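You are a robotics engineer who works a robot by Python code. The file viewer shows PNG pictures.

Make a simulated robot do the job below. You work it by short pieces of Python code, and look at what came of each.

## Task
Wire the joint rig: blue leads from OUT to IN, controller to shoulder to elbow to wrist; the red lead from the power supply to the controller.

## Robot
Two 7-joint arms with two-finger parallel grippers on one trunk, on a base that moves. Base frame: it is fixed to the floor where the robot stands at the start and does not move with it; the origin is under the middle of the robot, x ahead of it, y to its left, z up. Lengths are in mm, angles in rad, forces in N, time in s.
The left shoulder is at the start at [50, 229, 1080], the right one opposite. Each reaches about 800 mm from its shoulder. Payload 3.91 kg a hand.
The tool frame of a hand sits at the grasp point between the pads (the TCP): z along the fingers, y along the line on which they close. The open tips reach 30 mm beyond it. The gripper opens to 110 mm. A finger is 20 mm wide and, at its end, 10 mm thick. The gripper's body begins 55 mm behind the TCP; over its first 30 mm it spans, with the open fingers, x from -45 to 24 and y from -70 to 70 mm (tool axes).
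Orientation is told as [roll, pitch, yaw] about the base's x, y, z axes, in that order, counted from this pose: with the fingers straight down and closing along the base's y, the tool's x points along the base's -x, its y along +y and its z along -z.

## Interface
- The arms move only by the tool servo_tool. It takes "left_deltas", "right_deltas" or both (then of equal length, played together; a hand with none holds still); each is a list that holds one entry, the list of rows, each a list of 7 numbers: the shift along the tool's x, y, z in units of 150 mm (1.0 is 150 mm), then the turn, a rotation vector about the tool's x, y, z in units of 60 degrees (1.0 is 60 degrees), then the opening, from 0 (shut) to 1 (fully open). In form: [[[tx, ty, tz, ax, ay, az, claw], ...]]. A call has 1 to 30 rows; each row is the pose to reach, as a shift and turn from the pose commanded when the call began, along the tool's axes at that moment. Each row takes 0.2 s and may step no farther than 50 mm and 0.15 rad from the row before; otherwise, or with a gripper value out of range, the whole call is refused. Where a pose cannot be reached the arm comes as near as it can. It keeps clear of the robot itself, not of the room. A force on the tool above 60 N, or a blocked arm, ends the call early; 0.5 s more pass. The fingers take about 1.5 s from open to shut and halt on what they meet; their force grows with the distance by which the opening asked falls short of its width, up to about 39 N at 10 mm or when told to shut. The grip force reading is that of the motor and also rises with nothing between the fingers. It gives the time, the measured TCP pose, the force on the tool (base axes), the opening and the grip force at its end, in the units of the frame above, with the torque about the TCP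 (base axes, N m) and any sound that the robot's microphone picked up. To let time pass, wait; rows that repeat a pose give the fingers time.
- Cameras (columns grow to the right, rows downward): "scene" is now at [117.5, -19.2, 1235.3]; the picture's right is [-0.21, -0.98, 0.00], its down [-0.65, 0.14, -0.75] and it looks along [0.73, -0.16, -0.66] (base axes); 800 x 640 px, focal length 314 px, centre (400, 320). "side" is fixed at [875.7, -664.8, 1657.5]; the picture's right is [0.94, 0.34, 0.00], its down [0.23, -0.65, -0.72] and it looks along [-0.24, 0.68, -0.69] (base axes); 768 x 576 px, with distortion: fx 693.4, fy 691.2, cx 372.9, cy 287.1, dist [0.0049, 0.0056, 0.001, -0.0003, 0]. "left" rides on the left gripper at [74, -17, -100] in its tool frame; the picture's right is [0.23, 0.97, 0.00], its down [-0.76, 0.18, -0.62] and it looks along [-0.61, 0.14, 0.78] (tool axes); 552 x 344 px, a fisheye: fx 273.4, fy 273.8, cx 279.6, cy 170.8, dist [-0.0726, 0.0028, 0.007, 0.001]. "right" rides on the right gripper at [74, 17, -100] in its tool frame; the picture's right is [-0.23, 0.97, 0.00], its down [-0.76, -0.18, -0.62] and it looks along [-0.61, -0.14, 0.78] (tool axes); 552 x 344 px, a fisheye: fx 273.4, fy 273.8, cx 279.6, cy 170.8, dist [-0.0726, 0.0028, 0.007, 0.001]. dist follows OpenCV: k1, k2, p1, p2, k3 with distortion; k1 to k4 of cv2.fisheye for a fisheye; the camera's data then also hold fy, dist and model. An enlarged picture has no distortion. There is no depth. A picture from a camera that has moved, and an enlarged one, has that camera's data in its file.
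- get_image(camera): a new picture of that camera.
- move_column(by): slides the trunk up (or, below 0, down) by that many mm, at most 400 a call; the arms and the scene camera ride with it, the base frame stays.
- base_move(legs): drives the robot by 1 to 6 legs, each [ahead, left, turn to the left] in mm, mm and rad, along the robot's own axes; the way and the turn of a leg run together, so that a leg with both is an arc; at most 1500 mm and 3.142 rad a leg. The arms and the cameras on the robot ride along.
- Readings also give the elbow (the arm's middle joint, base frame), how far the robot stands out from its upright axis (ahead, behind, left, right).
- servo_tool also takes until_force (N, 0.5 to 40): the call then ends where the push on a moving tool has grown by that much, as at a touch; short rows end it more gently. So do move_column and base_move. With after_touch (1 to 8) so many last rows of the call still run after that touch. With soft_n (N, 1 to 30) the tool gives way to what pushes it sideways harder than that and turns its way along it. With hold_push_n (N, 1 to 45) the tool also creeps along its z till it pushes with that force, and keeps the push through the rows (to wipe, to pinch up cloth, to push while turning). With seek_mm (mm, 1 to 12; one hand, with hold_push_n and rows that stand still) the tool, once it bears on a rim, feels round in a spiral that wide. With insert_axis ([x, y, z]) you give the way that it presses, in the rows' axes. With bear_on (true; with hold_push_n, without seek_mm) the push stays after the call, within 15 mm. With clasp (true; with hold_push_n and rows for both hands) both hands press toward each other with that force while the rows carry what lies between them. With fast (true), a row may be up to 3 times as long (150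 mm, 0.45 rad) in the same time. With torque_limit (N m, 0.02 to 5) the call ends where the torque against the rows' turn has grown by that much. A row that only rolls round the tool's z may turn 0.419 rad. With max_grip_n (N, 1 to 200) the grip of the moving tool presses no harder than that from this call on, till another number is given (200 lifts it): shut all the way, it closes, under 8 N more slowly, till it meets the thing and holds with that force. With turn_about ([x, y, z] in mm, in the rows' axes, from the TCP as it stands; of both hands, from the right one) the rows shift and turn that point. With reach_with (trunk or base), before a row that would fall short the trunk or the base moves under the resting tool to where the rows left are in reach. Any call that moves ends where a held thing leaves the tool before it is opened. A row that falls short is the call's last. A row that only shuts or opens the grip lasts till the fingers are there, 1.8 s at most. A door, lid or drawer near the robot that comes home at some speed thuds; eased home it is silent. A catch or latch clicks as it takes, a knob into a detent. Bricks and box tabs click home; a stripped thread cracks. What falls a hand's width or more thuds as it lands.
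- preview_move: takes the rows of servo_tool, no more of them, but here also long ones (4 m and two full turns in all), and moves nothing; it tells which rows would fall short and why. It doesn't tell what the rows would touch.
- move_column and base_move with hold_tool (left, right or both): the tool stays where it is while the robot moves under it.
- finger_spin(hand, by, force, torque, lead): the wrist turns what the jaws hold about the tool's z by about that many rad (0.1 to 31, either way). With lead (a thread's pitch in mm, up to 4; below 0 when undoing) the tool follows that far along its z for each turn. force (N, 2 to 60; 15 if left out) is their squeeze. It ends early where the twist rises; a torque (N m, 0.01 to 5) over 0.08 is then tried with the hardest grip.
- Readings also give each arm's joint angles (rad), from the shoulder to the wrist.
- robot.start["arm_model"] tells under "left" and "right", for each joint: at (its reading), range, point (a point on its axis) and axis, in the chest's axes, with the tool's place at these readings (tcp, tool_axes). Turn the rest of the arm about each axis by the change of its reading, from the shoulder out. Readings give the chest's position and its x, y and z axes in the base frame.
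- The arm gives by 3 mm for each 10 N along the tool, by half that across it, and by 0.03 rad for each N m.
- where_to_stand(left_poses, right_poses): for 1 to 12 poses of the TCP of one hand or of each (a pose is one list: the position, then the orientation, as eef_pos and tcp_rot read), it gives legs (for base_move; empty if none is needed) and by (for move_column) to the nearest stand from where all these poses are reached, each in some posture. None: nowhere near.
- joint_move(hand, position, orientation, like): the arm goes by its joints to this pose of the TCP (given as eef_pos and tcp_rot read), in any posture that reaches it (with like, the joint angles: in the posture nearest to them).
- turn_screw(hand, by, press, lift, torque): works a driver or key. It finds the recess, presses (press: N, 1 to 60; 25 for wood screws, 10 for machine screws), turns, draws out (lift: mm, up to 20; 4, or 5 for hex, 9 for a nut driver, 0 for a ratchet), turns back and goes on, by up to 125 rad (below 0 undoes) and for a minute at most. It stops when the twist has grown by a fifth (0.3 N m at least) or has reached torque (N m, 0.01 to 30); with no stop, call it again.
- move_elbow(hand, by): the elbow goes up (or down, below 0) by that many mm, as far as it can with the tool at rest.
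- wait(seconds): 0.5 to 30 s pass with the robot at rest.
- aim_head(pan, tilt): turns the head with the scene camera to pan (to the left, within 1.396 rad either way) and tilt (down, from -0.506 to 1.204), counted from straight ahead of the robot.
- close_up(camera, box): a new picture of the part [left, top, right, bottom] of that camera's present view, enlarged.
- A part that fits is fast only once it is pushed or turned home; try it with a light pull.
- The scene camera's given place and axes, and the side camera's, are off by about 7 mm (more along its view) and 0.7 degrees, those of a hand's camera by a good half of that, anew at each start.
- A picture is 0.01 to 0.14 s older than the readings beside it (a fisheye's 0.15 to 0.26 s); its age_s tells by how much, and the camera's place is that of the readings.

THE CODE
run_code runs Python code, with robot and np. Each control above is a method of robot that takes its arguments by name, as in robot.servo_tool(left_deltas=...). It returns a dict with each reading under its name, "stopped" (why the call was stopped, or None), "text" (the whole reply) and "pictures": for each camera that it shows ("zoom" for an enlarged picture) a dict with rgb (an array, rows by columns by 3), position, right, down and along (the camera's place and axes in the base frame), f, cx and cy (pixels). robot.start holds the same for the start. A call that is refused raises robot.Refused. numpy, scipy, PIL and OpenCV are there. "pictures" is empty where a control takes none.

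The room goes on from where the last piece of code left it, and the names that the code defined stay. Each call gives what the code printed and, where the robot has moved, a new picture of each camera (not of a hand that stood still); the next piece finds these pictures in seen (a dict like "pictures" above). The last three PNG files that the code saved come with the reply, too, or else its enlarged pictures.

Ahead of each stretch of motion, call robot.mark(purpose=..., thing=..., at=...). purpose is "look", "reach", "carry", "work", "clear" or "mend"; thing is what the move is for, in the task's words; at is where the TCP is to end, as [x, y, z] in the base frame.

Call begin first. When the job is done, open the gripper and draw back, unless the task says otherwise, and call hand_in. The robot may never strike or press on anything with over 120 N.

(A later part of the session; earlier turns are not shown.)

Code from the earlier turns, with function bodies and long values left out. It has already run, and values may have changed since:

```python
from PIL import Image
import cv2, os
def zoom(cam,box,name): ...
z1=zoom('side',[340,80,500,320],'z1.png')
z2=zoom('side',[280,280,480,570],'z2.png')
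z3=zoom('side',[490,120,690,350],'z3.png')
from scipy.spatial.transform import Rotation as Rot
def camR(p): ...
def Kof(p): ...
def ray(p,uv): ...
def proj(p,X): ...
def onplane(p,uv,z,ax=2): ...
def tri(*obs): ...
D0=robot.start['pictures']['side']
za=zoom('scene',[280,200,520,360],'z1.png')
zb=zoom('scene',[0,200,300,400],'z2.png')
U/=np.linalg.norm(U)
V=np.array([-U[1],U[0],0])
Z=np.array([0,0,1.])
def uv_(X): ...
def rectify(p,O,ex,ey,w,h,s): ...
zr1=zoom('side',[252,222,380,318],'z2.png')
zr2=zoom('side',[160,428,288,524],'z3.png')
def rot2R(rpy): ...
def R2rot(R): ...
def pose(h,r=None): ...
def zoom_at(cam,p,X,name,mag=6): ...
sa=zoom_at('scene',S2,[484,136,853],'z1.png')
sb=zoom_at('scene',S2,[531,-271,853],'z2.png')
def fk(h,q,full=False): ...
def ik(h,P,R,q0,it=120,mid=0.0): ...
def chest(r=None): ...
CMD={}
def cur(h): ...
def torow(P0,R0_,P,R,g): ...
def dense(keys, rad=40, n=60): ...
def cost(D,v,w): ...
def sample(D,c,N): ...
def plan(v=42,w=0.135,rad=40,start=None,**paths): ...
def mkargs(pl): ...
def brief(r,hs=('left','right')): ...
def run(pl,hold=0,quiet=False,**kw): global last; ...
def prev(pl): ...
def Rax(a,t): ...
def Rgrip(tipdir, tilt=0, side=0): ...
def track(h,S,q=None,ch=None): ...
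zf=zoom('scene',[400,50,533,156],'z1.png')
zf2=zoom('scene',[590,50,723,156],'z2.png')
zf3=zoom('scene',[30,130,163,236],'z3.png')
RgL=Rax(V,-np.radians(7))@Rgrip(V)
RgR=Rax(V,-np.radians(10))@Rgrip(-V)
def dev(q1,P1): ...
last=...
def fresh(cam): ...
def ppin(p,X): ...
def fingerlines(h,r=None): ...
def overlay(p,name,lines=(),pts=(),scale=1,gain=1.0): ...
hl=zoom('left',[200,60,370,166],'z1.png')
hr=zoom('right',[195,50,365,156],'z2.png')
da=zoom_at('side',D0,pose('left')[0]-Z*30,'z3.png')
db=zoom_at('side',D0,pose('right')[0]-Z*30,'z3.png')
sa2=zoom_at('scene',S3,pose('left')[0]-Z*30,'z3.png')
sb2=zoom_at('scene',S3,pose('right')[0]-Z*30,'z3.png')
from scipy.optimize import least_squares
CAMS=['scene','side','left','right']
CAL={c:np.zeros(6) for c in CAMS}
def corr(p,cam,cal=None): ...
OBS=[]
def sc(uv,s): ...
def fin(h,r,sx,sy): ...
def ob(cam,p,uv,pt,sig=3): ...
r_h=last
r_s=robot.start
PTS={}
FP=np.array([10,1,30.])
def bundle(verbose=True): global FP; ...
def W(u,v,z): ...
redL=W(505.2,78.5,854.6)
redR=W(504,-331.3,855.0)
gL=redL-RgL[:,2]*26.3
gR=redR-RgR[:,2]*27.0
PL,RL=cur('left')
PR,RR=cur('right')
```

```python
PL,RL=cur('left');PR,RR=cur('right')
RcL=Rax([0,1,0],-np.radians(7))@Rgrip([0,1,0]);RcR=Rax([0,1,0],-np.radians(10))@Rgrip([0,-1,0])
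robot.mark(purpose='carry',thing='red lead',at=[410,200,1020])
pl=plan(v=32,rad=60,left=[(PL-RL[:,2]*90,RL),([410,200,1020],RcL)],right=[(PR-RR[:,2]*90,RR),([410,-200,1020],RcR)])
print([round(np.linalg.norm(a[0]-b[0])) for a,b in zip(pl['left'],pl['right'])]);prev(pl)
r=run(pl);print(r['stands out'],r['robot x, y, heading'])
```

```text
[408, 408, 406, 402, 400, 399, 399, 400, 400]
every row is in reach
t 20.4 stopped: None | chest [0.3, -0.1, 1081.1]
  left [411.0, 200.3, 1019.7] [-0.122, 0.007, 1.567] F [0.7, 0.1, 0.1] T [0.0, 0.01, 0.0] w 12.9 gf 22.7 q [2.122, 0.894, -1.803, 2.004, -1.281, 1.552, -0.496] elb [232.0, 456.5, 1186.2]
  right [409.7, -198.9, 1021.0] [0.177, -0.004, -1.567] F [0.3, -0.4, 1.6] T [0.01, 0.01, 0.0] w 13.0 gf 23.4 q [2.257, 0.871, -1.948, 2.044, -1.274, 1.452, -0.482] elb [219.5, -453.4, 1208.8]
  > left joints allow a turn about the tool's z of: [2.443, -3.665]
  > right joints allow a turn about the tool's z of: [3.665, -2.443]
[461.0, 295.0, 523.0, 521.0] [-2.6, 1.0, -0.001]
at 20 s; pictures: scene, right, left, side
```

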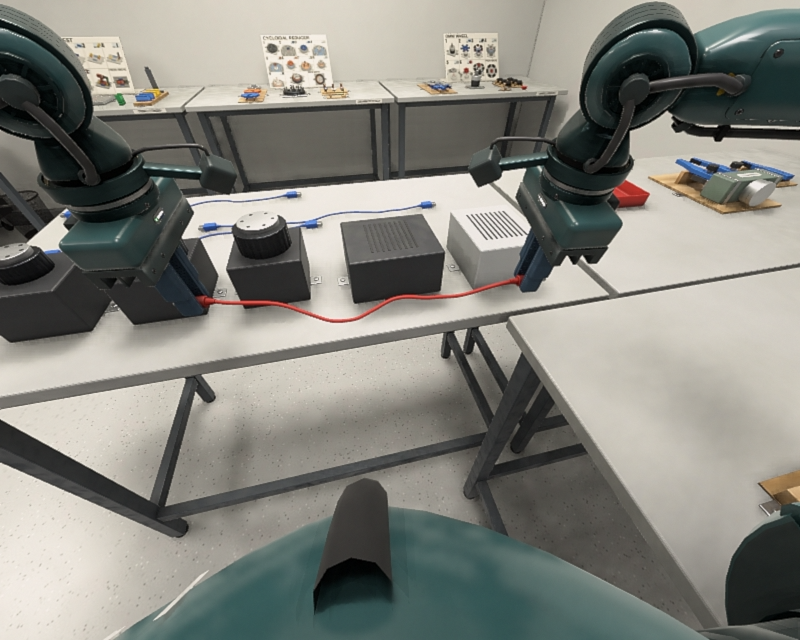

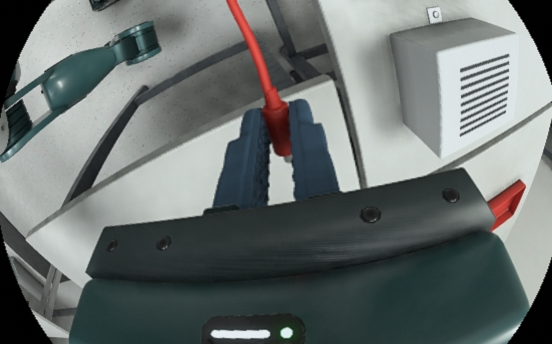

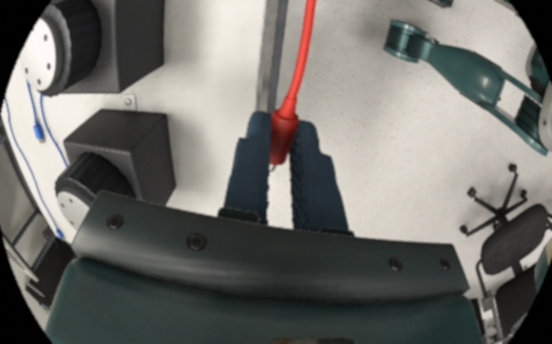

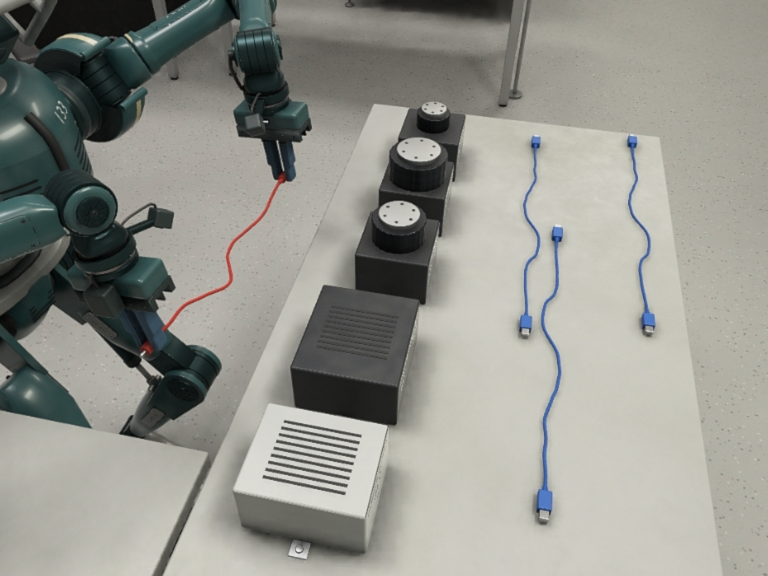

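```python
HL=seen['left']
for uv in [(500,215),(455,222),(514,168),(472,192),(540,205),(440,3)]:
    print(uv,uv_(onplane(HL,uv,40)))
for uv in [(480,265),(510,240),(545,210)]:
    print(uv,uv_(onplane(HL,uv,480)))
for uv in [(231,73),(270,24),(503,105),(515,95),(165,78),(145,55),(350,3)]:
    print('side',uv,uv_(onplane(corr(seen['side'],'side'),uv,0)))
print('knee',tri((HL,(400,40)),(seen['side'],(200,365))))
zz=zoom('left',[400,130,552,344],'z1.png')
zz=zoom('side',[0,0,320,240],'z2.png')
```

```text
(500, 215) [-1133.43   979.46    40.  ]
(455, 222) [-713.21 1085.26   40.  ]
(514, 168) [-968.44  592.55   40.  ]
(472, 192) [-697.36  827.85   40.  ]
(540, 205) [-1618.74   829.88    40.  ]
(440, 3) [-90.49 -76.4   40.  ]
(480, 265) [-659.63  969.9   480.  ]
(510, 240) [-741.32  767.37  480.  ]
(545, 210) [-876.58  547.81  480.  ]
side (231, 73) [-645.69 2315.39    0.  ]
side (270, 24) [-652.68 2939.68    0.  ]
side (503, 105) [ 739.34 2328.17    0.  ]
side (515, 95) [ 787.65 2442.4     0.  ]
side (165, 78) [-946.09 2181.94    0.  ]
side (145, 55) [-1160.46  2394.89     0.  ]
side (350, 3) [-284.71 3355.71    0.  ]
knee (array([181.88, 144.55, 465.42]), [5.2, 5.2])
at 20 s; pictures: z1.png, z2.png
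```

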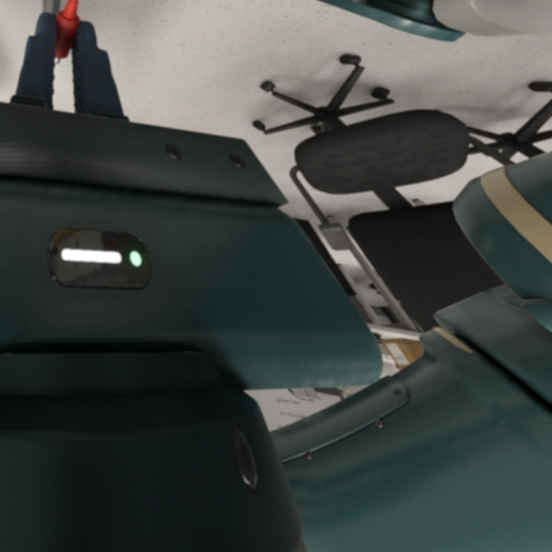

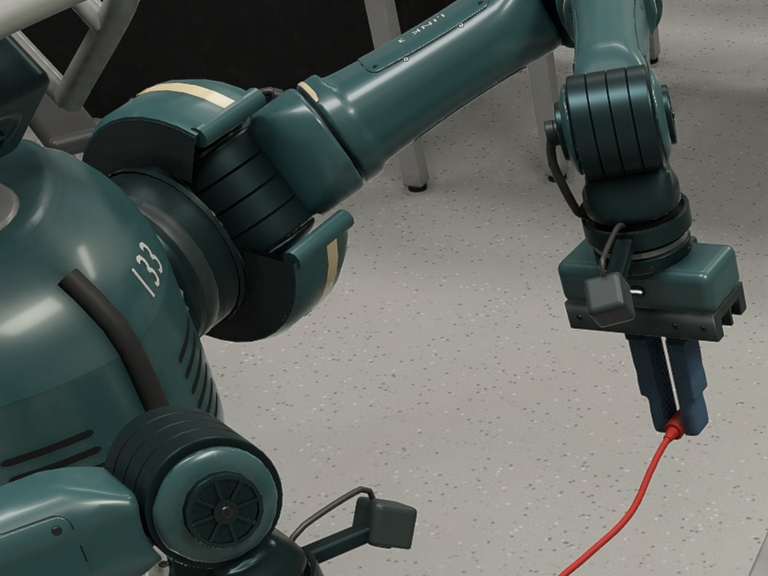

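```python
TH=np.arctan2(U[1],U[0])
def leg_to(u,v,hd,fr=None):
    x,y,h=fr or last['robot x, y, heading'];T=W(u,v,0);d=np.array([T[0]-x,T[1]-y]);th=(hd+TH-h+np.pi)%(2*np.pi)-np.pi
    a=h+th/2;k=1 if abs(th)<1e-6 else (th/2)/np.sin(th/2)
    return [float(k*(np.cos(a)*d[0]+np.sin(a)*d[1])),float(k*(-np.sin(a)*d[0]+np.cos(a)*d[1])),float(th)]
def base(legs,**kw):
    global last
    last=robot.base_move(legs=legs,**kw);CMD.clear();brief(last);x,y,h=last['robot x, y, heading'];print('base',uv_(np.array([x,y,0])),h-TH,last['stands out']);return last
robot.mark(purpose='carry',thing='red lead',at=list(map(float,W(1170,0,1020))))
l1=leg_to(0,600,0);print(l1)
r=base([l1,[0,1241,-np.pi/2],[0,1241,-np.pi/2],[0,400,0]])
```

```text
[-33.54314070062836, 598.1239728415534, 0.12027008240121662]
t 51.0 stopped: None | chest [1539.2, 383.5, 1081.3]
  left [1154.1, 136.5, 1018.4] [-0.12, 0.008, -1.459] F [-0.3, 0.3, -0.4] T [-0.01, -0.03, 0.02] w 12.9 gf 23.1 q [2.121, 0.894, -1.805, 2.004, -1.281, 1.55, -0.496] elb [1362.7, -94.5, 1184.6]
  right [1109.0, 536.1, 1020.6] [0.177, -0.005, 1.689] F [0.1, -1.1, 0.0] T [0.0, -0.01, 0.05] w 13.0 gf 22.9 q [2.255, 0.873, -1.948, 2.042, -1.276, 1.452, -0.483] elb [1268.5, 807.8, 1209.4]
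  > cut short: leg 2, 3
base [1574.47  196.55    0.  ] -3.1452700824012165 [461.0, 295.0, 524.0, 521.0]
at 51 s; pictures: scene, right, left, side
```

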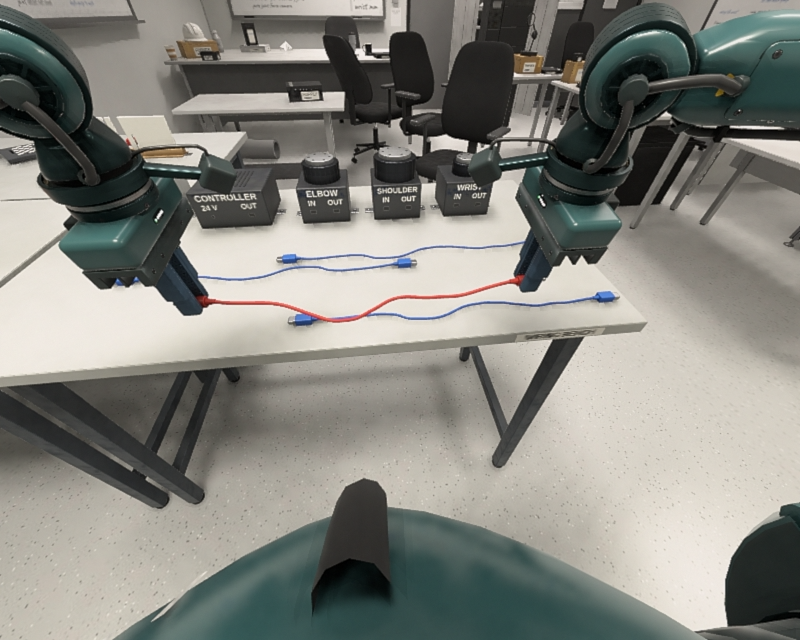

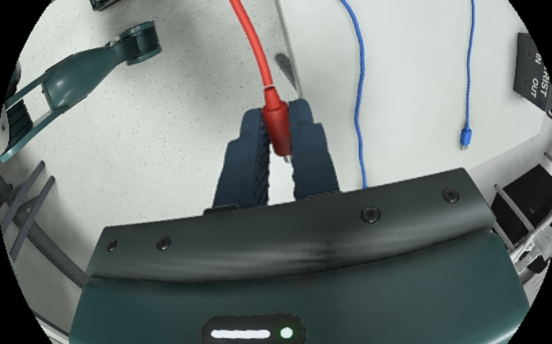

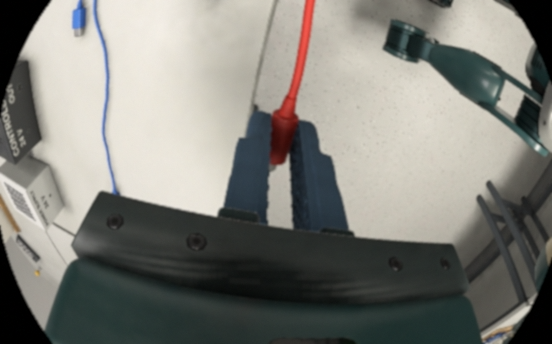

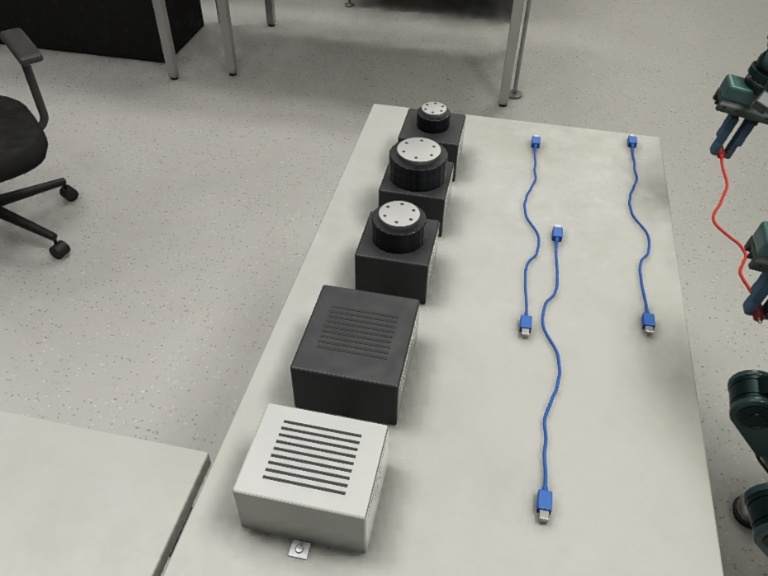

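```python
S4=seen['scene']
pa=zoom('scene',[165,150,298,256],'z1.png')
pb=zoom('scene',[292,140,425,246],'z2.png')
pc=zoom('scene',[400,140,533,246],'z3.png')
```

```text
at 51 s; pictures: z1.png, z2.png, z3.png
```

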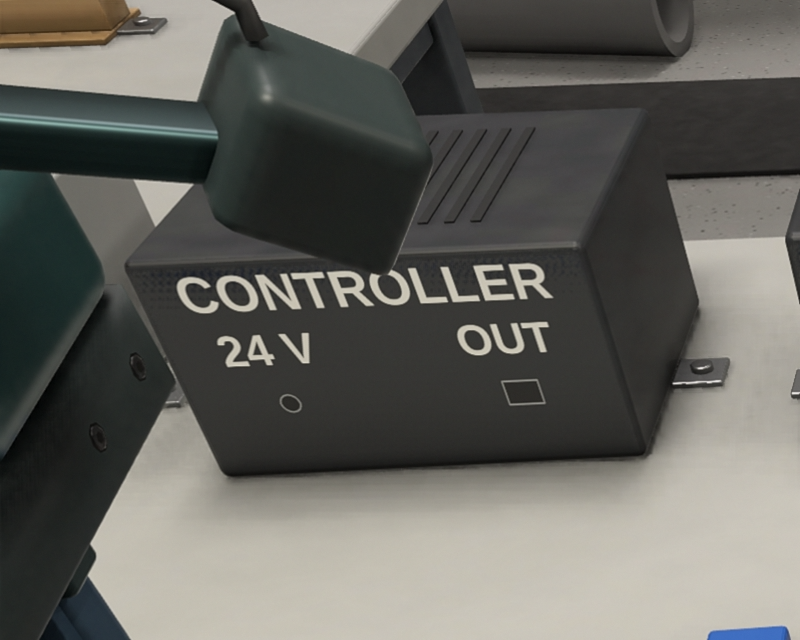

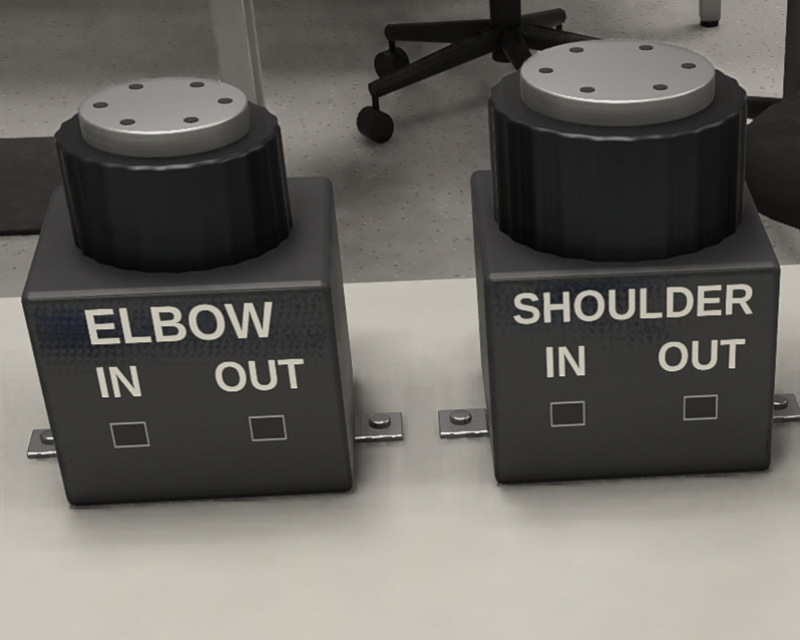

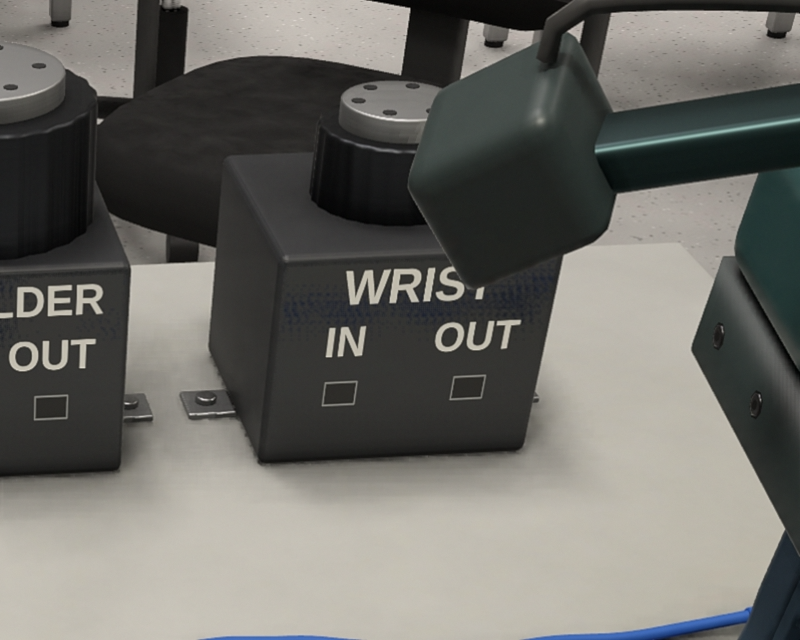

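```python
qa=zoom('scene',[250,235,383,341],'z1.png')
qb=zoom('scene',[505,262,638,368],'z2.png')
qc=zoom('side',[480,455,608,551],'z3.png')
```

```text
at 51 s; pictures: z1.png, z2.png, z3.png
```

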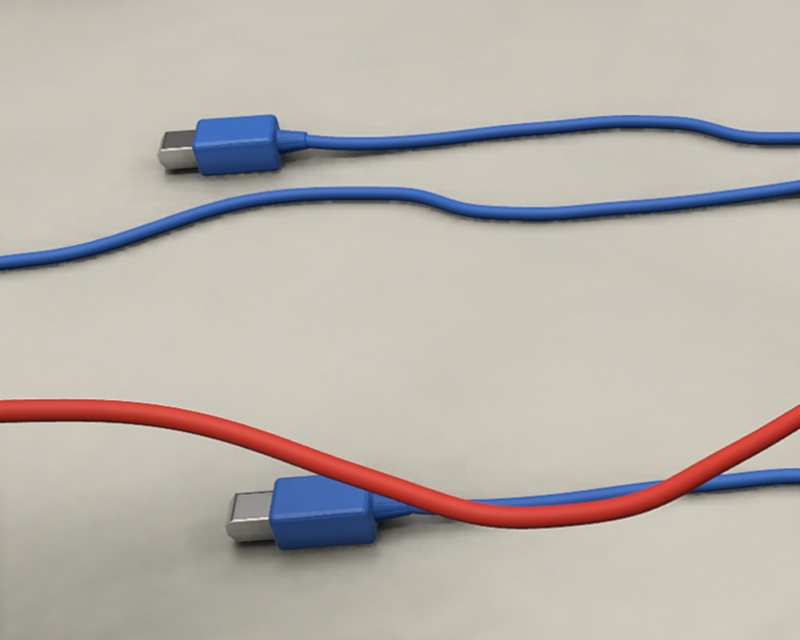

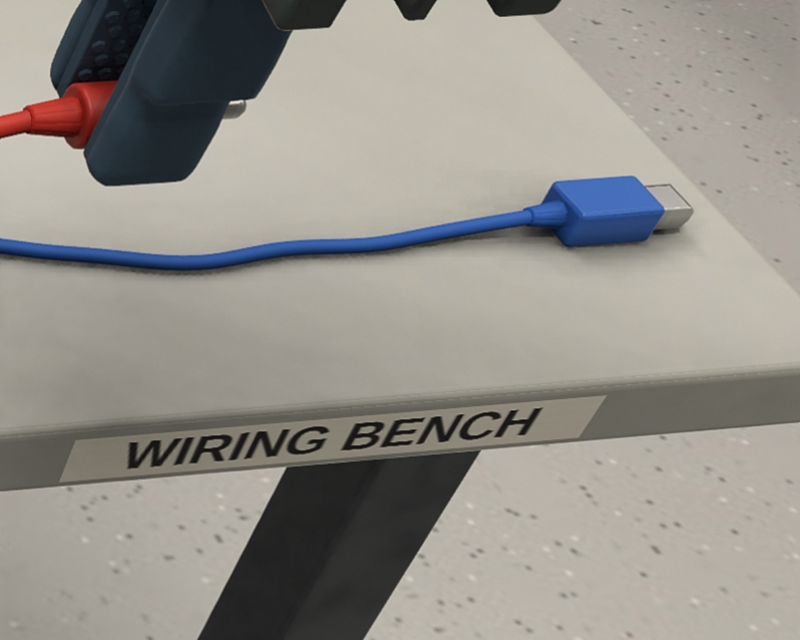

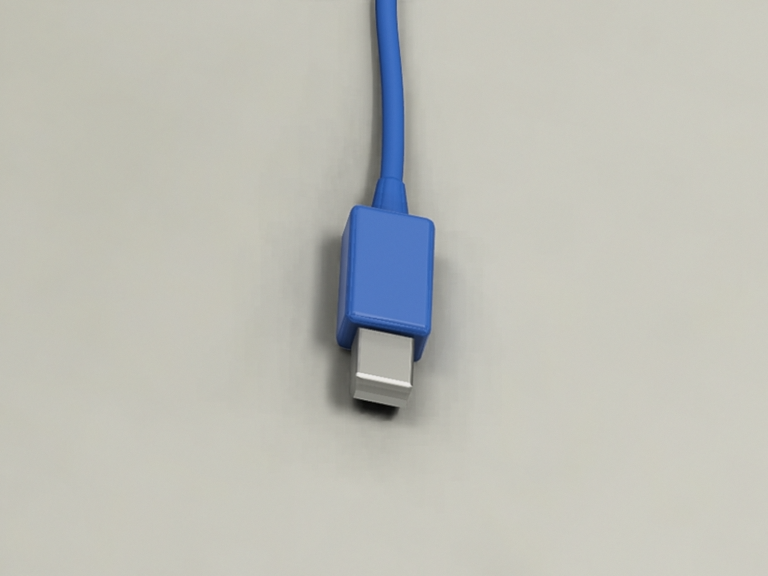

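```python
ob('scene',pa,(128,266),'c3');ob('scene',pa,(580,245),'c4');ob('scene',pa,(643,110),'c1')
ob('scene',qa,(236,145),'b2R');ob('scene',qa,(323,513),'b3R');ob('scene',qb,(603,211),'b3L')
for n,a,b in [('e1',(25,298),(403,447)),('e2',(338,286),(431,338)),('s1',(489,281),(443,286)),('s2',(779,266),(465,197))]:
    ob('scene',pb,a,n);ob('side',z1,b,n)
ob('scene',pc,(286,260),'w1');ob('side',z1,(475,155),'w1');ob('scene',pc,(226,157),'w0');ob('side',z1,(333,140),'w0')
ob('scene',pb,(70,504),'eb');ob('side',z1,(396,539),'eb');ob('scene',pb,(497,482),'sb');ob('side',z1,(435,376),'sb');ob('scene',pa,(225,475),'cb');ob('side',z2,(417,288),'cb');ob('scene',pc,(261,461),'wb');ob('side',z1,(467,243),'wb')
bundle()
for n,X in PTS.items(): print(n,uv_(X))
```

```text
{'scene': array([ 0.8 , -5.72, -5.02, -1.13,  3.56,  0.48]), 'side': array([ 4.82, -0.33, -2.37,  1.7 ,  3.05, -4.21]), 'left': array([-0.23,  2.16,  2.16, -1.36,  0.45, -0.35]), 'right': array([-0.07,  4.08,  2.84, -2.62,  0.2 , -0.02])} [ 9.63  0.88 29.92] rms 0.5538994708569388
  res 15 scene fin [-8.32  1.28]
  res 16 scene fin [-10.92   0.83]
Lboot [505.15  54.58 855.82]
Ltip [505.43 100.9  855.75]
Rboot [ 503.41 -309.37  856.83]
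Rtip [ 503.5  -355.63  855.83]
b1L [907.69 278.4  855.57]
b1R [ 910.37 -274.94  856.28]
b2R [866.91  32.55 856.66]
b3L [1052.36  639.15  855.92]
b3R [1058.01   83.68  855.44]
c1 [555.45 -36.76 937.03]
c2 [ 556.59 -202.48  938.24]
c3 [ 702.96 -201.21  936.95]
c4 [701.87 -34.76 937.5 ]
ps1 [ 546.43 -265.81  936.16]
ps2 [ 547.87 -392.46  936.1 ]
ps3 [ 705.69 -391.14  936.55]
ps4 [ 703.55 -264.29  936.36]
cb [ 704.4  -201.61  851.47]
e1 [701.29  43.62 936.95]
e2 [700.65 164.24 936.41]
eb [701.98  43.07 851.17]
s1 [700.44 223.98 936.43]
s2 [699.99 340.29 937.84]
sb [701.17 222.66 851.75]
w0 [582.39 401.89 937.35]
w1 [698.97 404.35 937.3 ]
wb [700.26 402.64 852.01]
at 51 s; pictures: none, as the robot has not moved
```

```python
NP=U+0.0066*V;NP/=np.linalg.norm(NP);DP=702.8
def onpanel(p,cam,uv):
    o,d=ray(corr(p,cam),uv);return o+d*(DP-o@NP)/(d@NP)
SOCK={}
for n,p,cs in [('C_OUT',pa,[(501,381),(538,379),(545,403),(509,405)]),('E_IN',pb,[(110,424),(146,422),(149,446),(114,448)]),('E_OUT',pb,[(249,417),(285,415),(286,439),(250,441)]),
   ('S_IN',pb,[(550,403),(584,401),(584,425),(551,427)]),('S_OUT',pb,[(685,396),(718,395),(716,419),(683,420)]),('W_IN',pc,[(325,382),(357,381),(354,404),(322,406)]),('W_OUT',pc,[(454,377),(485,375),(481,399),(450,400)])]:
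    X=np.array([uv_(onpanel(p,'scene',c)) for c in cs]);SOCK[n]=W(*X.mean(0));print(n,X.mean(0),'w',(X[1,1]+X[2,1]-X[0,1]-X[3,1])/2,'h',(X[0,2]+X[1,2]-X[2,2]-X[3,2])/2)
SOCK['C_24']=onpanel(pa,'scene',(291,403));print(uv_(SOCK['C_24']))
qcc=corr(qc,'side')
for uv,z in [((353,206),864),((435,219),864),((430,333),864),((347,319),864),((359,328),861.5),((413,337),861.5),((411,385),861.5),((357,375),861.5),((392,179),857)]:
    print(uv,uv_(onplane(qcc,uv,z)))
Dc=corr(D0,'side')
for uv in [(536,142),(632,141),(557,233),(525,322),(648,320),(544,503)]: print(uv_(onplane(Dc,uv,857)))
for uv in [(661,137),(722,570)]: print('edge',uv_(onplane(Dc,uv,850)))
```

```text
C_OUT [703.3  -74.05 880.53] w 14.337955350386338 h 10.248777270767505
E_IN [702.33  73.31 880.32] w 14.37403372518692 h 10.330817293624364
E_OUT [701.96 129.34 880.52] w 14.736289432598547 h 10.33620559397275
S_IN [701.14 253.46 880.41] w 14.055505144317195 h 10.460274640813964
S_OUT [700.77 309.67 880.49] w 14.005414387103457 h 10.466822835153494
W_IN [699.95 433.61 880.73] w 13.917032502426252 h 10.35106249154785
W_OUT [699.58 489.64 880.47] w 13.633792044351935 h 10.392937888827078
[ 703.9  -164.19  880.57]
(353, 206) [ 901.57 -265.19  864.  ]
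(435, 219) [ 918.71 -264.33  864.  ]
(430, 333) [ 918.78 -291.24  864.  ]
(347, 319) [ 901.8  -291.96  864.  ]
(359, 328) [ 904.69 -291.97  861.5 ]
(413, 337) [ 915.76 -291.47  861.5 ]
(411, 385) [ 915.84 -302.46  861.5 ]
(357, 375) [ 904.86 -302.75  861.5 ]
(392, 179) [ 910.35 -252.32  857.  ]
[850.68 584.38 857.  ]
[1053.06  636.88  857.  ]
[906.32 276.99 857.  ]
[864.72  35.37 857.  ]
[1056.51   85.28  857.  ]
[ 909.9  -278.88  857.  ]
edge [1118.22  681.07  850.  ]
edge [1120.53 -314.26  850.  ]
at 51 s; pictures: none, as the robot has not moved
```

```python
TILT=np.radians(27)
def chest_at(u,v,z=1080): return W(u,v,z),np.array([-U,-V,Z]).T
def tcp_for(C,tipdir,tilt=TILT,fwd=11.5,up=25.6):
    d=np.array(tipdir,float);d[2]=0;d/=np.linalg.norm(d);return C-d*fwd+Z*up,Rgrip(d,tilt)
RdL=Rax(V,np.radians(7))@Rgrip(-V);RdR=Rax(V,np.radians(10))@Rgrip(V)
def seq(u,v,z=1080):
    ch=chest_at(u,v,z);q={h:np.array(last[h+'_joint angles']) for h in('left','right')}
    steps=[('red down',(W(1040,-400,882),RdL),(W(1040,0,882),RdR))]
    for nm,a,b,sa_,sb_ in[('A',(865,35),(851,584),'C_OUT','S_IN'),('B',(910,-279),(906,277),'E_IN','S_OUT'),('C',(1056,85),(1053,637),'E_OUT','W_IN')]:
        steps+=[(nm+' pick',tcp_for(W(*a,857),-V),tcp_for(W(*b,857),V)),(nm+' ins',tcp_for(SOCK[sa_]+NP*14,-NP),tcp_for(SOCK[sb_]+NP*14,-NP))]
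    for nm,l,r_ in steps:
        for h,(P,R) in(('left',l),('right',r_)):
            q[h],e,er=ik(h,ch[1].T@(P-ch[0]),ch[1].T@R,q[h],mid=0.05);pts=fk(h,q[h],True)[2]
            print(nm,h,q[h],round(e,1),'elbow',pts[3].round())
seq(1385,200)
```

```text
red down left [ 1.7   1.71 -1.71  1.57 -1.57  1.44 -1.71] 0.0 elbow [ 27. 539.  -5.]
red down right [ 1.74 -0.38 -1.75  1.34 -1.53  1.39  0.15] 0.3 elbow [327. -95.  44.]
A pick left [ 1.74  0.3  -1.93  1.37 -1.59  1.71 -0.55] 0.0 elbow [348. 303.  45.]
A pick right [ 1.76  0.78 -1.96  1.42 -1.78  1.62 -0.94] 0.0 elbow [ 280. -434.   36.]
A ins left [ 1.67  0.68 -1.76  1.23 -1.72  1.08 -2.52] 0.0 elbow [303. 408.  22.]
A ins right [ 1.65  0.17 -1.75  1.03 -1.79  1.17 -2.21] 0.0 elbow [ 358. -263.   22.]
B pick left [ 1.7   1.12 -1.83  1.61 -1.94  1.65 -1.08] 0.0 elbow [202. 500.  15.]
B pick right [ 1.77  0.1  -1.94  1.37 -1.47  1.72 -0.36] 0.0 elbow [ 356. -241.   54.]
B ins left [ 1.64  0.37 -1.72  1.17 -1.82  1.17 -2.26] 0.0 elbow [345. 323.  19.]
B ins right [ 1.68  0.32 -1.79  1.14 -1.76  1.13 -2.25] 0.0 elbow [ 349. -308.   29.]
C pick left [ 1.86  0.28 -1.94  2.05 -1.39  1.67  0.11] 0.0 elbow [342. 298.  79.]
C pick right [ 1.69  1.45 -1.8   2.23 -1.97  1.8  -0.82] 0.0 elbow [ 105. -535.    2.]
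C ins left [ 1.68  0.22 -1.79  1.07 -1.76  1.15 -2.2 ] 0.0 elbow [356. 277.  29.]
C ins right [ 1.63  0.6  -1.69  1.22 -1.78  1.12 -2.47] 0.0 elbow [ 316. -389.   13.]
at 51 s; pictures: none, as the robot has not moved
```

```python
robot.mark(purpose='carry',thing='red lead',at=list(map(float,W(1015,-200,882))))
r=base([leg_to(1385,135,np.pi)])
dL=W(1015,-402,882.6);dR=W(1015,3,882.6)
pl=plan(v=32,rad=60,left=[(dL+Z*70,RdL),(dL+Z*8,RdL)],right=[(dR+Z*70,RdR),(dR+Z*8,RdR)])
print([round(np.linalg.norm(a[0]-b[0])) for a,b in zip(pl['left'],pl['right'])]);prev(pl);print(track('right',pl['right']))
```

```text
t 52.9 stopped: None | chest [1362.1, 301.0, 1081.0]
  left [976.6, 52.0, 1017.5] [-0.121, 0.008, -1.453] F [0.0, -0.3, -0.5] T [-0.02, 0.0, 0.0] w 12.9 gf 22.8 q [2.121, 0.894, -1.805, 2.004, -1.281, 1.55, -0.496] elb [1187.2, -183.1, 1185.8]
  right [928.3, 449.0, 1020.5] [0.176, -0.003, 1.696] F [-0.1, -0.1, 0.1] T [-0.01, 0.01, -0.03] w 13.0 gf 23.2 q [2.255, 0.873, -1.948, 2.042, -1.276, 1.452, -0.483] elb [1088.7, 725.4, 1209.6]
base [1385.13  135.25    0.  ] -3.1392700824012167 [461.0, 295.0, 523.0, 521.0]
[400, 401, 401, 401, 402, 402, 403, 403, 403, 404, 404, 405, 405, 405]
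every row is in reach
(array([ 1.8 , -0.16, -1.79,  1.55, -1.51,  1.35,  0.13]), np.float64(3.2958068431429216e-05))
at 53 s; pictures: scene, right, left, side
```

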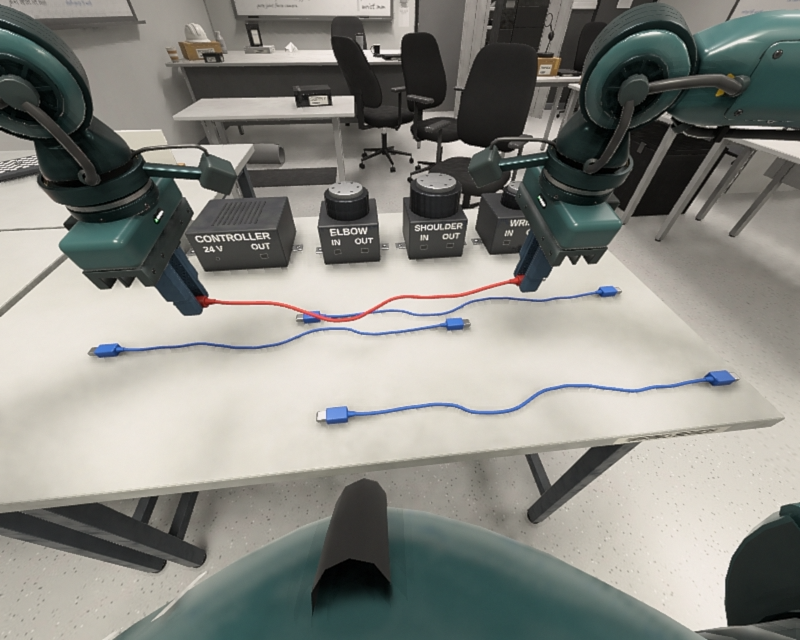

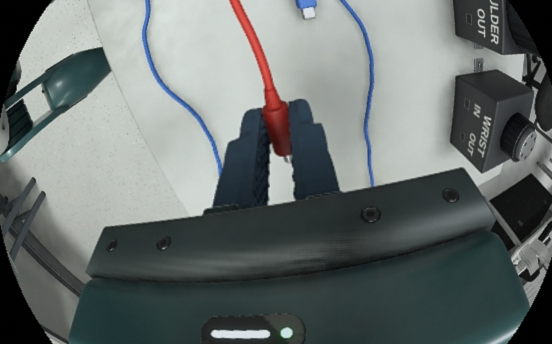

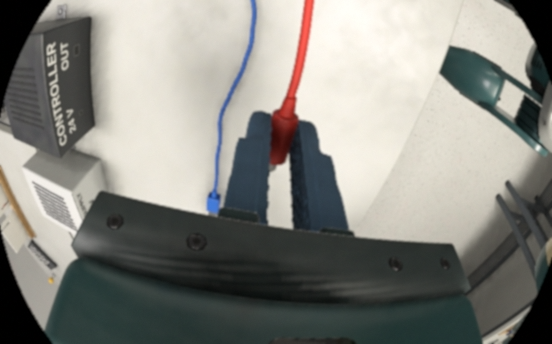

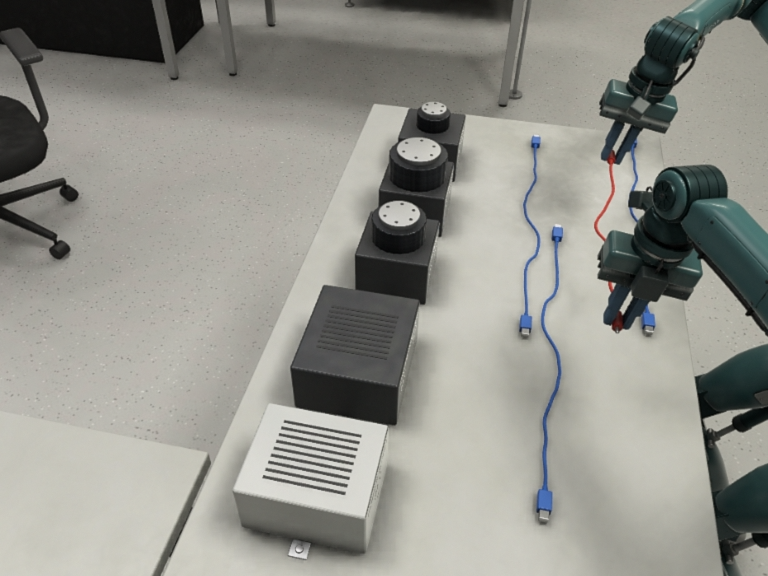

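```python
S5=seen['scene'];D5=seen['side']
BP={'b2L':W(865,35,857),'b2R':W(851,584,857),'b1L':W(910,-279,857),'b1R':W(906,277,857),'b3L':W(1056,85,857),'b3R':W(1053,637,857)}
ZS={n:zoom_at('scene',S5,X,'tmp.png') for n,X in BP.items()}
ZD={n:zoom_at('side',D5,X,'tmp.png') for n,X in BP.items()}
os.remove('tmp.png')
robot.mark(purpose='carry',thing='red lead',at=list(map(float,dL)))
r=run(pl,quiet=True)
if not r['stopped']:
    r=run(plan(v=3,left=[(dL,RdL)],right=[(dR,RdR)]),until_force=4)
else: brief(r)
```

```text
t 57.5 stopped: None | chest [1361.8, 300.8, 1081.1]
  left [1056.0, -280.0, 884.4] [-0.122, 0.004, -1.454] F [0.0, 0.5, 1.2] T [0.03, 0.03, -0.02] w 12.9 gf 22.3 q [1.873, 1.641, -1.878, 1.703, -1.597, 1.445, -1.51] elb [1378.5, -242.6, 1072.9]
  right [1006.7, 124.3, 883.9] [0.177, 0.003, 1.692] F [-0.6, -0.6, 1.9] T [0.02, 0.02, 0.02] w 13.0 gf 22.4 q [1.941, -0.209, -1.939, 1.553, -1.358, 1.171, 0.113] elb [1015.2, 407.5, 1179.6]
  > left joints allow a turn about the tool's z of: [1.396, -4.363]
  > right joints allow a turn about the tool's z of: [2.967, -3.142]
at 57 s; pictures: scene, right, left, side, 072_zoom.png, 073_zoom.png, 074_zoom.png
```

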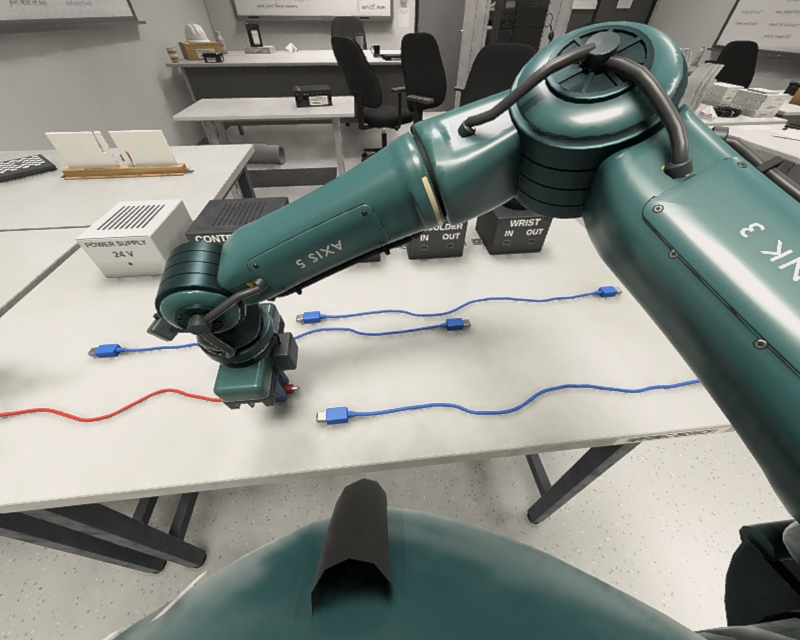

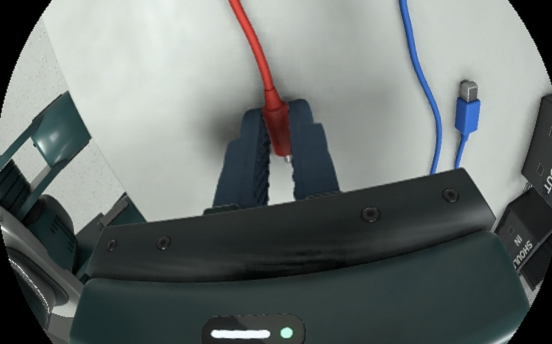

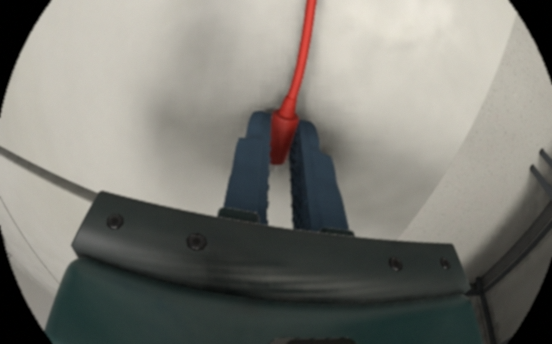

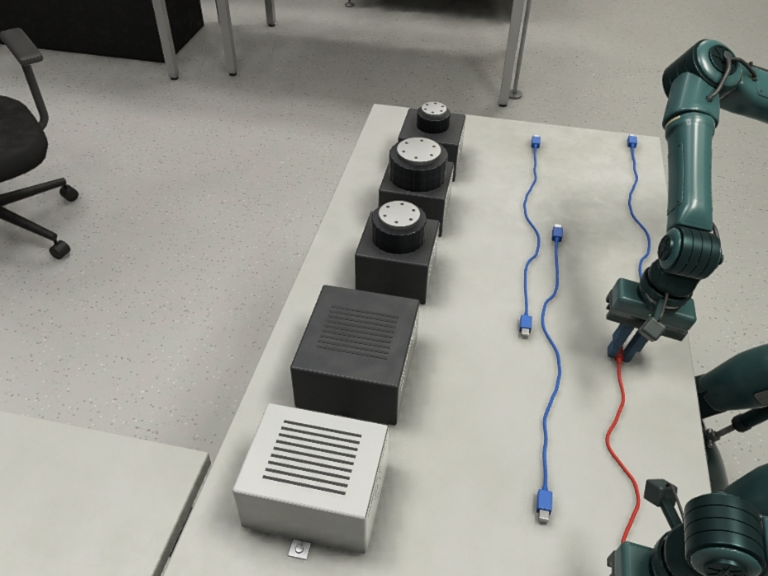

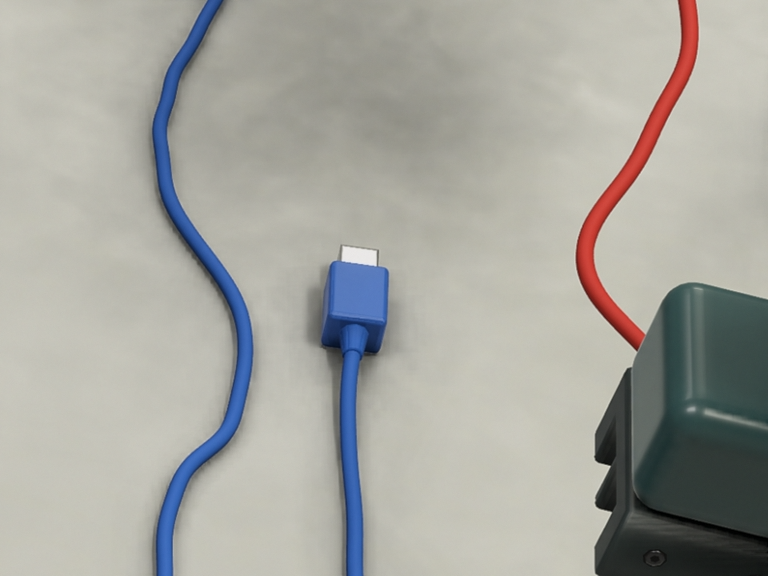

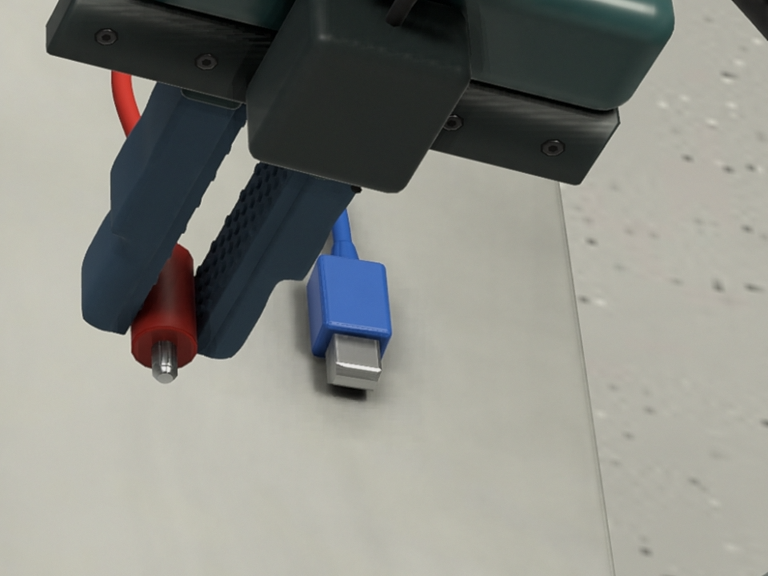

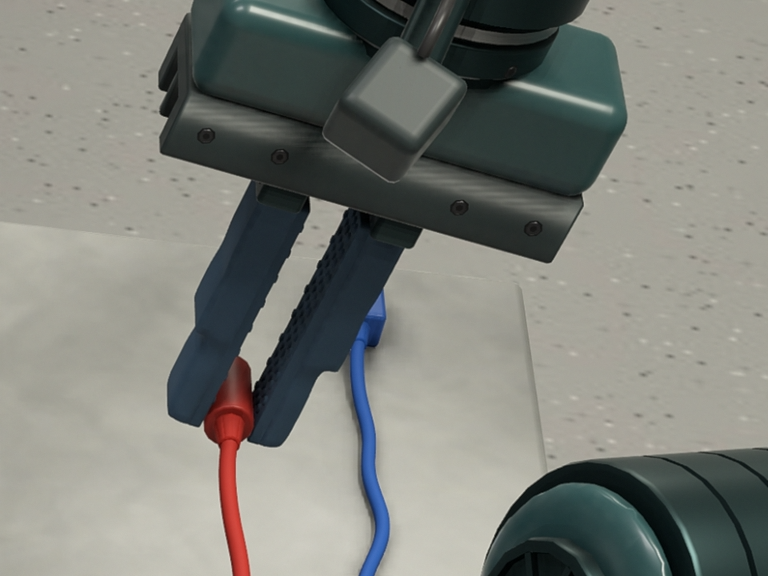

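```python
from scipy import ndimage as ndi
from scipy.spatial import ConvexHull
S6=seen['scene']
pps=zoom('scene',[60,190,193,296],'z1.png')
def bluemask(rgb):
    f=rgb.astype(float);r_,g_,b_=f[...,0],f[...,1],f[...,2]
    return (b_-r_)/(b_+r_+20)
def boxpts(x0,x1,w,h): return np.array([[x,y,z] for x in(x0,x1) for y in(-w/2,w/2) for z in(-h/2,h/2)],float)
PD={'L':28.,'W':17.,'H':14.,'sl':11.,'sw':11.,'sh':8.}
def rbox(L,Wd,H,r=1.2):
    c=boxpts(-L/2+r,L/2-r,Wd-2*r,H-2*r);out=[]
    for p in c:
        s=np.sign(p)
        for d in([1,0,0],[0,1,0],[0,0,1],[1,1,0],[1,0,1],[0,1,1],[1,1,1]):
            d=np.array(d,float);out.append(p+s*d/np.linalg.norm(d)*r)
    return np.array(out)
def plugR(yaw,pitch=0,roll=0): return Rot.from_euler('ZYX',[yaw,pitch,roll]).as_matrix()
def boxlines(C,R,x0,x1,w,h):
    b=C+boxpts(x0,x1,w,h)@R.T
    return [b[[0,1,3,2,0]],b[[4,5,7,6,4]],b[[0,4]],b[[1,5]],b[[2,6]],b[[3,7]]]
def pluglines(C,R): return boxlines(C,R,-PD['L']/2,PD['L']/2,PD['W'],PD['H'])+boxlines(C,R,PD['L']/2,PD['L']/2+PD['sl'],PD['sw'],PD['sh'])
def sdf(p,thr=0.24):
    m=ndi.gaussian_filter(bluemask(p['rgb']),0.8)>thr
    return ndi.distance_transform_edt(~m)-ndi.distance_transform_edt(m)+np.where(m,0.5,-0.5)
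def outline(p,C,R,dims=None):
    L,Wd,H=dims or (PD['L'],PD['W'],PD['H'])
    P3=rbox(L,Wd,H);uv=ppin(p,C+P3@R.T);hv=ConvexHull(uv).vertices;out=[]
    ex=[ppin(p,C+boxpts(L/2,L/2+12,13,10)@R.T),ppin(p,C+boxpts(-L/2-25,-L/2,10,10)@R.T)]
    ex=[cv2.convexHull(e.astype(np.float32)) for e in ex]
    for a,b in zip(hv,np.roll(hv,-1)):
        n=max(1,int(np.linalg.norm(uv[a]-uv[b])/4))
        for t in (np.arange(n)+.5)/n:
            q=uv[a]*(1-t)+uv[b]*t
            if all(cv2.pointPolygonTest(e,(float(q[0]),float(q[1])),False)<0 for e in ex): out.append((a,b,t))
    return out
def fitplug(views,C0,yaw0,z=None,dims=False):
    views=[(corr(p,c),sdf(p)) for c,p in views]
    x=np.r_[C0,yaw0*100,PD['L'],PD['W'],PD['H']]
    for it in range(4):
        ol=[np.array(outline(p,x[:3],plugR(x[3]/100),tuple(x[4:]))) for p,_ in views]
        def f(y):
            res=[];P3=y[:3]+rbox(*y[4:])@plugR(y[3]/100).T
            for (p,s),o in zip(views,ol):
                uv=ppin(p,P3);q=uv[o[:,0].astype(int)]*(1-o[:,2:])+uv[o[:,1].astype(int)]*o[:,2:]
                res.append(ndi.map_coordinates(s,[q[:,1],q[:,0]],order=1,mode='nearest'))
            res.append((y[4:]-[PD['L'],PD['W'],PD['H']])*(0.1 if dims else 100))
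            if z: res.append([(y[2]-z)*100])
            return np.concatenate(res)
        s=least_squares(f,x,loss='soft_l1',f_scale=1.5,diff_step=None,x_scale=1.0,jac=lambda y:np.stack([(f(y+d)-f(y-d))/0.2 for d in np.eye(7)*0.1],1));x=s.x
    return x[:3],x[3]/100,x[4:],float(np.median(np.abs(s.fun)))
YV=np.arctan2(V[1],V[0]);FIT={};ims=[]
for n in BP:
    y0=YV if n[2]=='R' else YV-np.pi
    vs=[('scene',ZS[n])] if n not in('b2L',) else []
    if n not in('b3R',): vs.append(('side',ZD[n]))
    for vv in vs:
        C,yaw,dm,e=fitplug([vv],BP[n],y0,z=857);print(n,vv[0],uv_(C),round(yaw-y0,3),round(e,2))
    C,yaw,dm,e=fitplug(vs,BP[n],y0,z=857 if len(vs)==1 else None,dims=len(vs)>1);print('  both',uv_(C),round(yaw-y0,3),dm,round(e,2));FIT[n]=(C,yaw)
    c_,p=vs[0];im=overlay(corr(p,c_),None,pluglines(C,plugR(yaw)));u=ppin(corr(p,c_),C)[0].astype(int);u=np.clip(u,[160,120],[im.shape[1]-160,im.shape[0]-120]);ims.append(im[u[1]-120:u[1]+120,u[0]-160:u[0]+160])
Image.fromarray(np.vstack([np.hstack(ims[:3]),np.hstack(ims[3:])])).save('z2.png')
```

```text
b2L side [866.    31.03 857.  ] 0.019 0.74
  both [866.    31.03 857.  ] 0.019 [28. 17. 14.] 0.74
b2R scene [850.64 584.3  857.  ] 0.063 0.89
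b2R side [850.04 583.97 857.  ] 0.025 0.52
  both [850.06 584.7  856.44] 0.027 [27.   17.02 13.12] 0.27
b1L scene [ 912.53 -276.46  857.  ] -0.01 0.82
b1L side [ 910.53 -277.67  857.  ] -0.01 1.46
  both [ 910.94 -276.91  855.42] 0.007 [26.46 16.38 14.21] 0.5
b1R scene [907.95 275.97 857.  ] 0.024 0.85
b1R side [906.9  274.36 857.  ] -0.004 0.75
  both [907.01 276.02 855.92] 0.005 [27.09 16.87 13.51] 0.37
b3L scene [1058.54   84.39  857.  ] 0.008 0.26
b3L side [1056.47   81.35  857.  ] -0.004 0.45
  both [1057.25   84.1   854.67] 0.007 [27.01 17.02 14.14] 0.29
b3R scene [1053.74  636.17  857.  ] 0.012 0.31
  both [1053.74  636.17  857.  ] 0.012 [28. 17. 14.] 0.31
at 57 s; pictures: z1.png, z2.png
```

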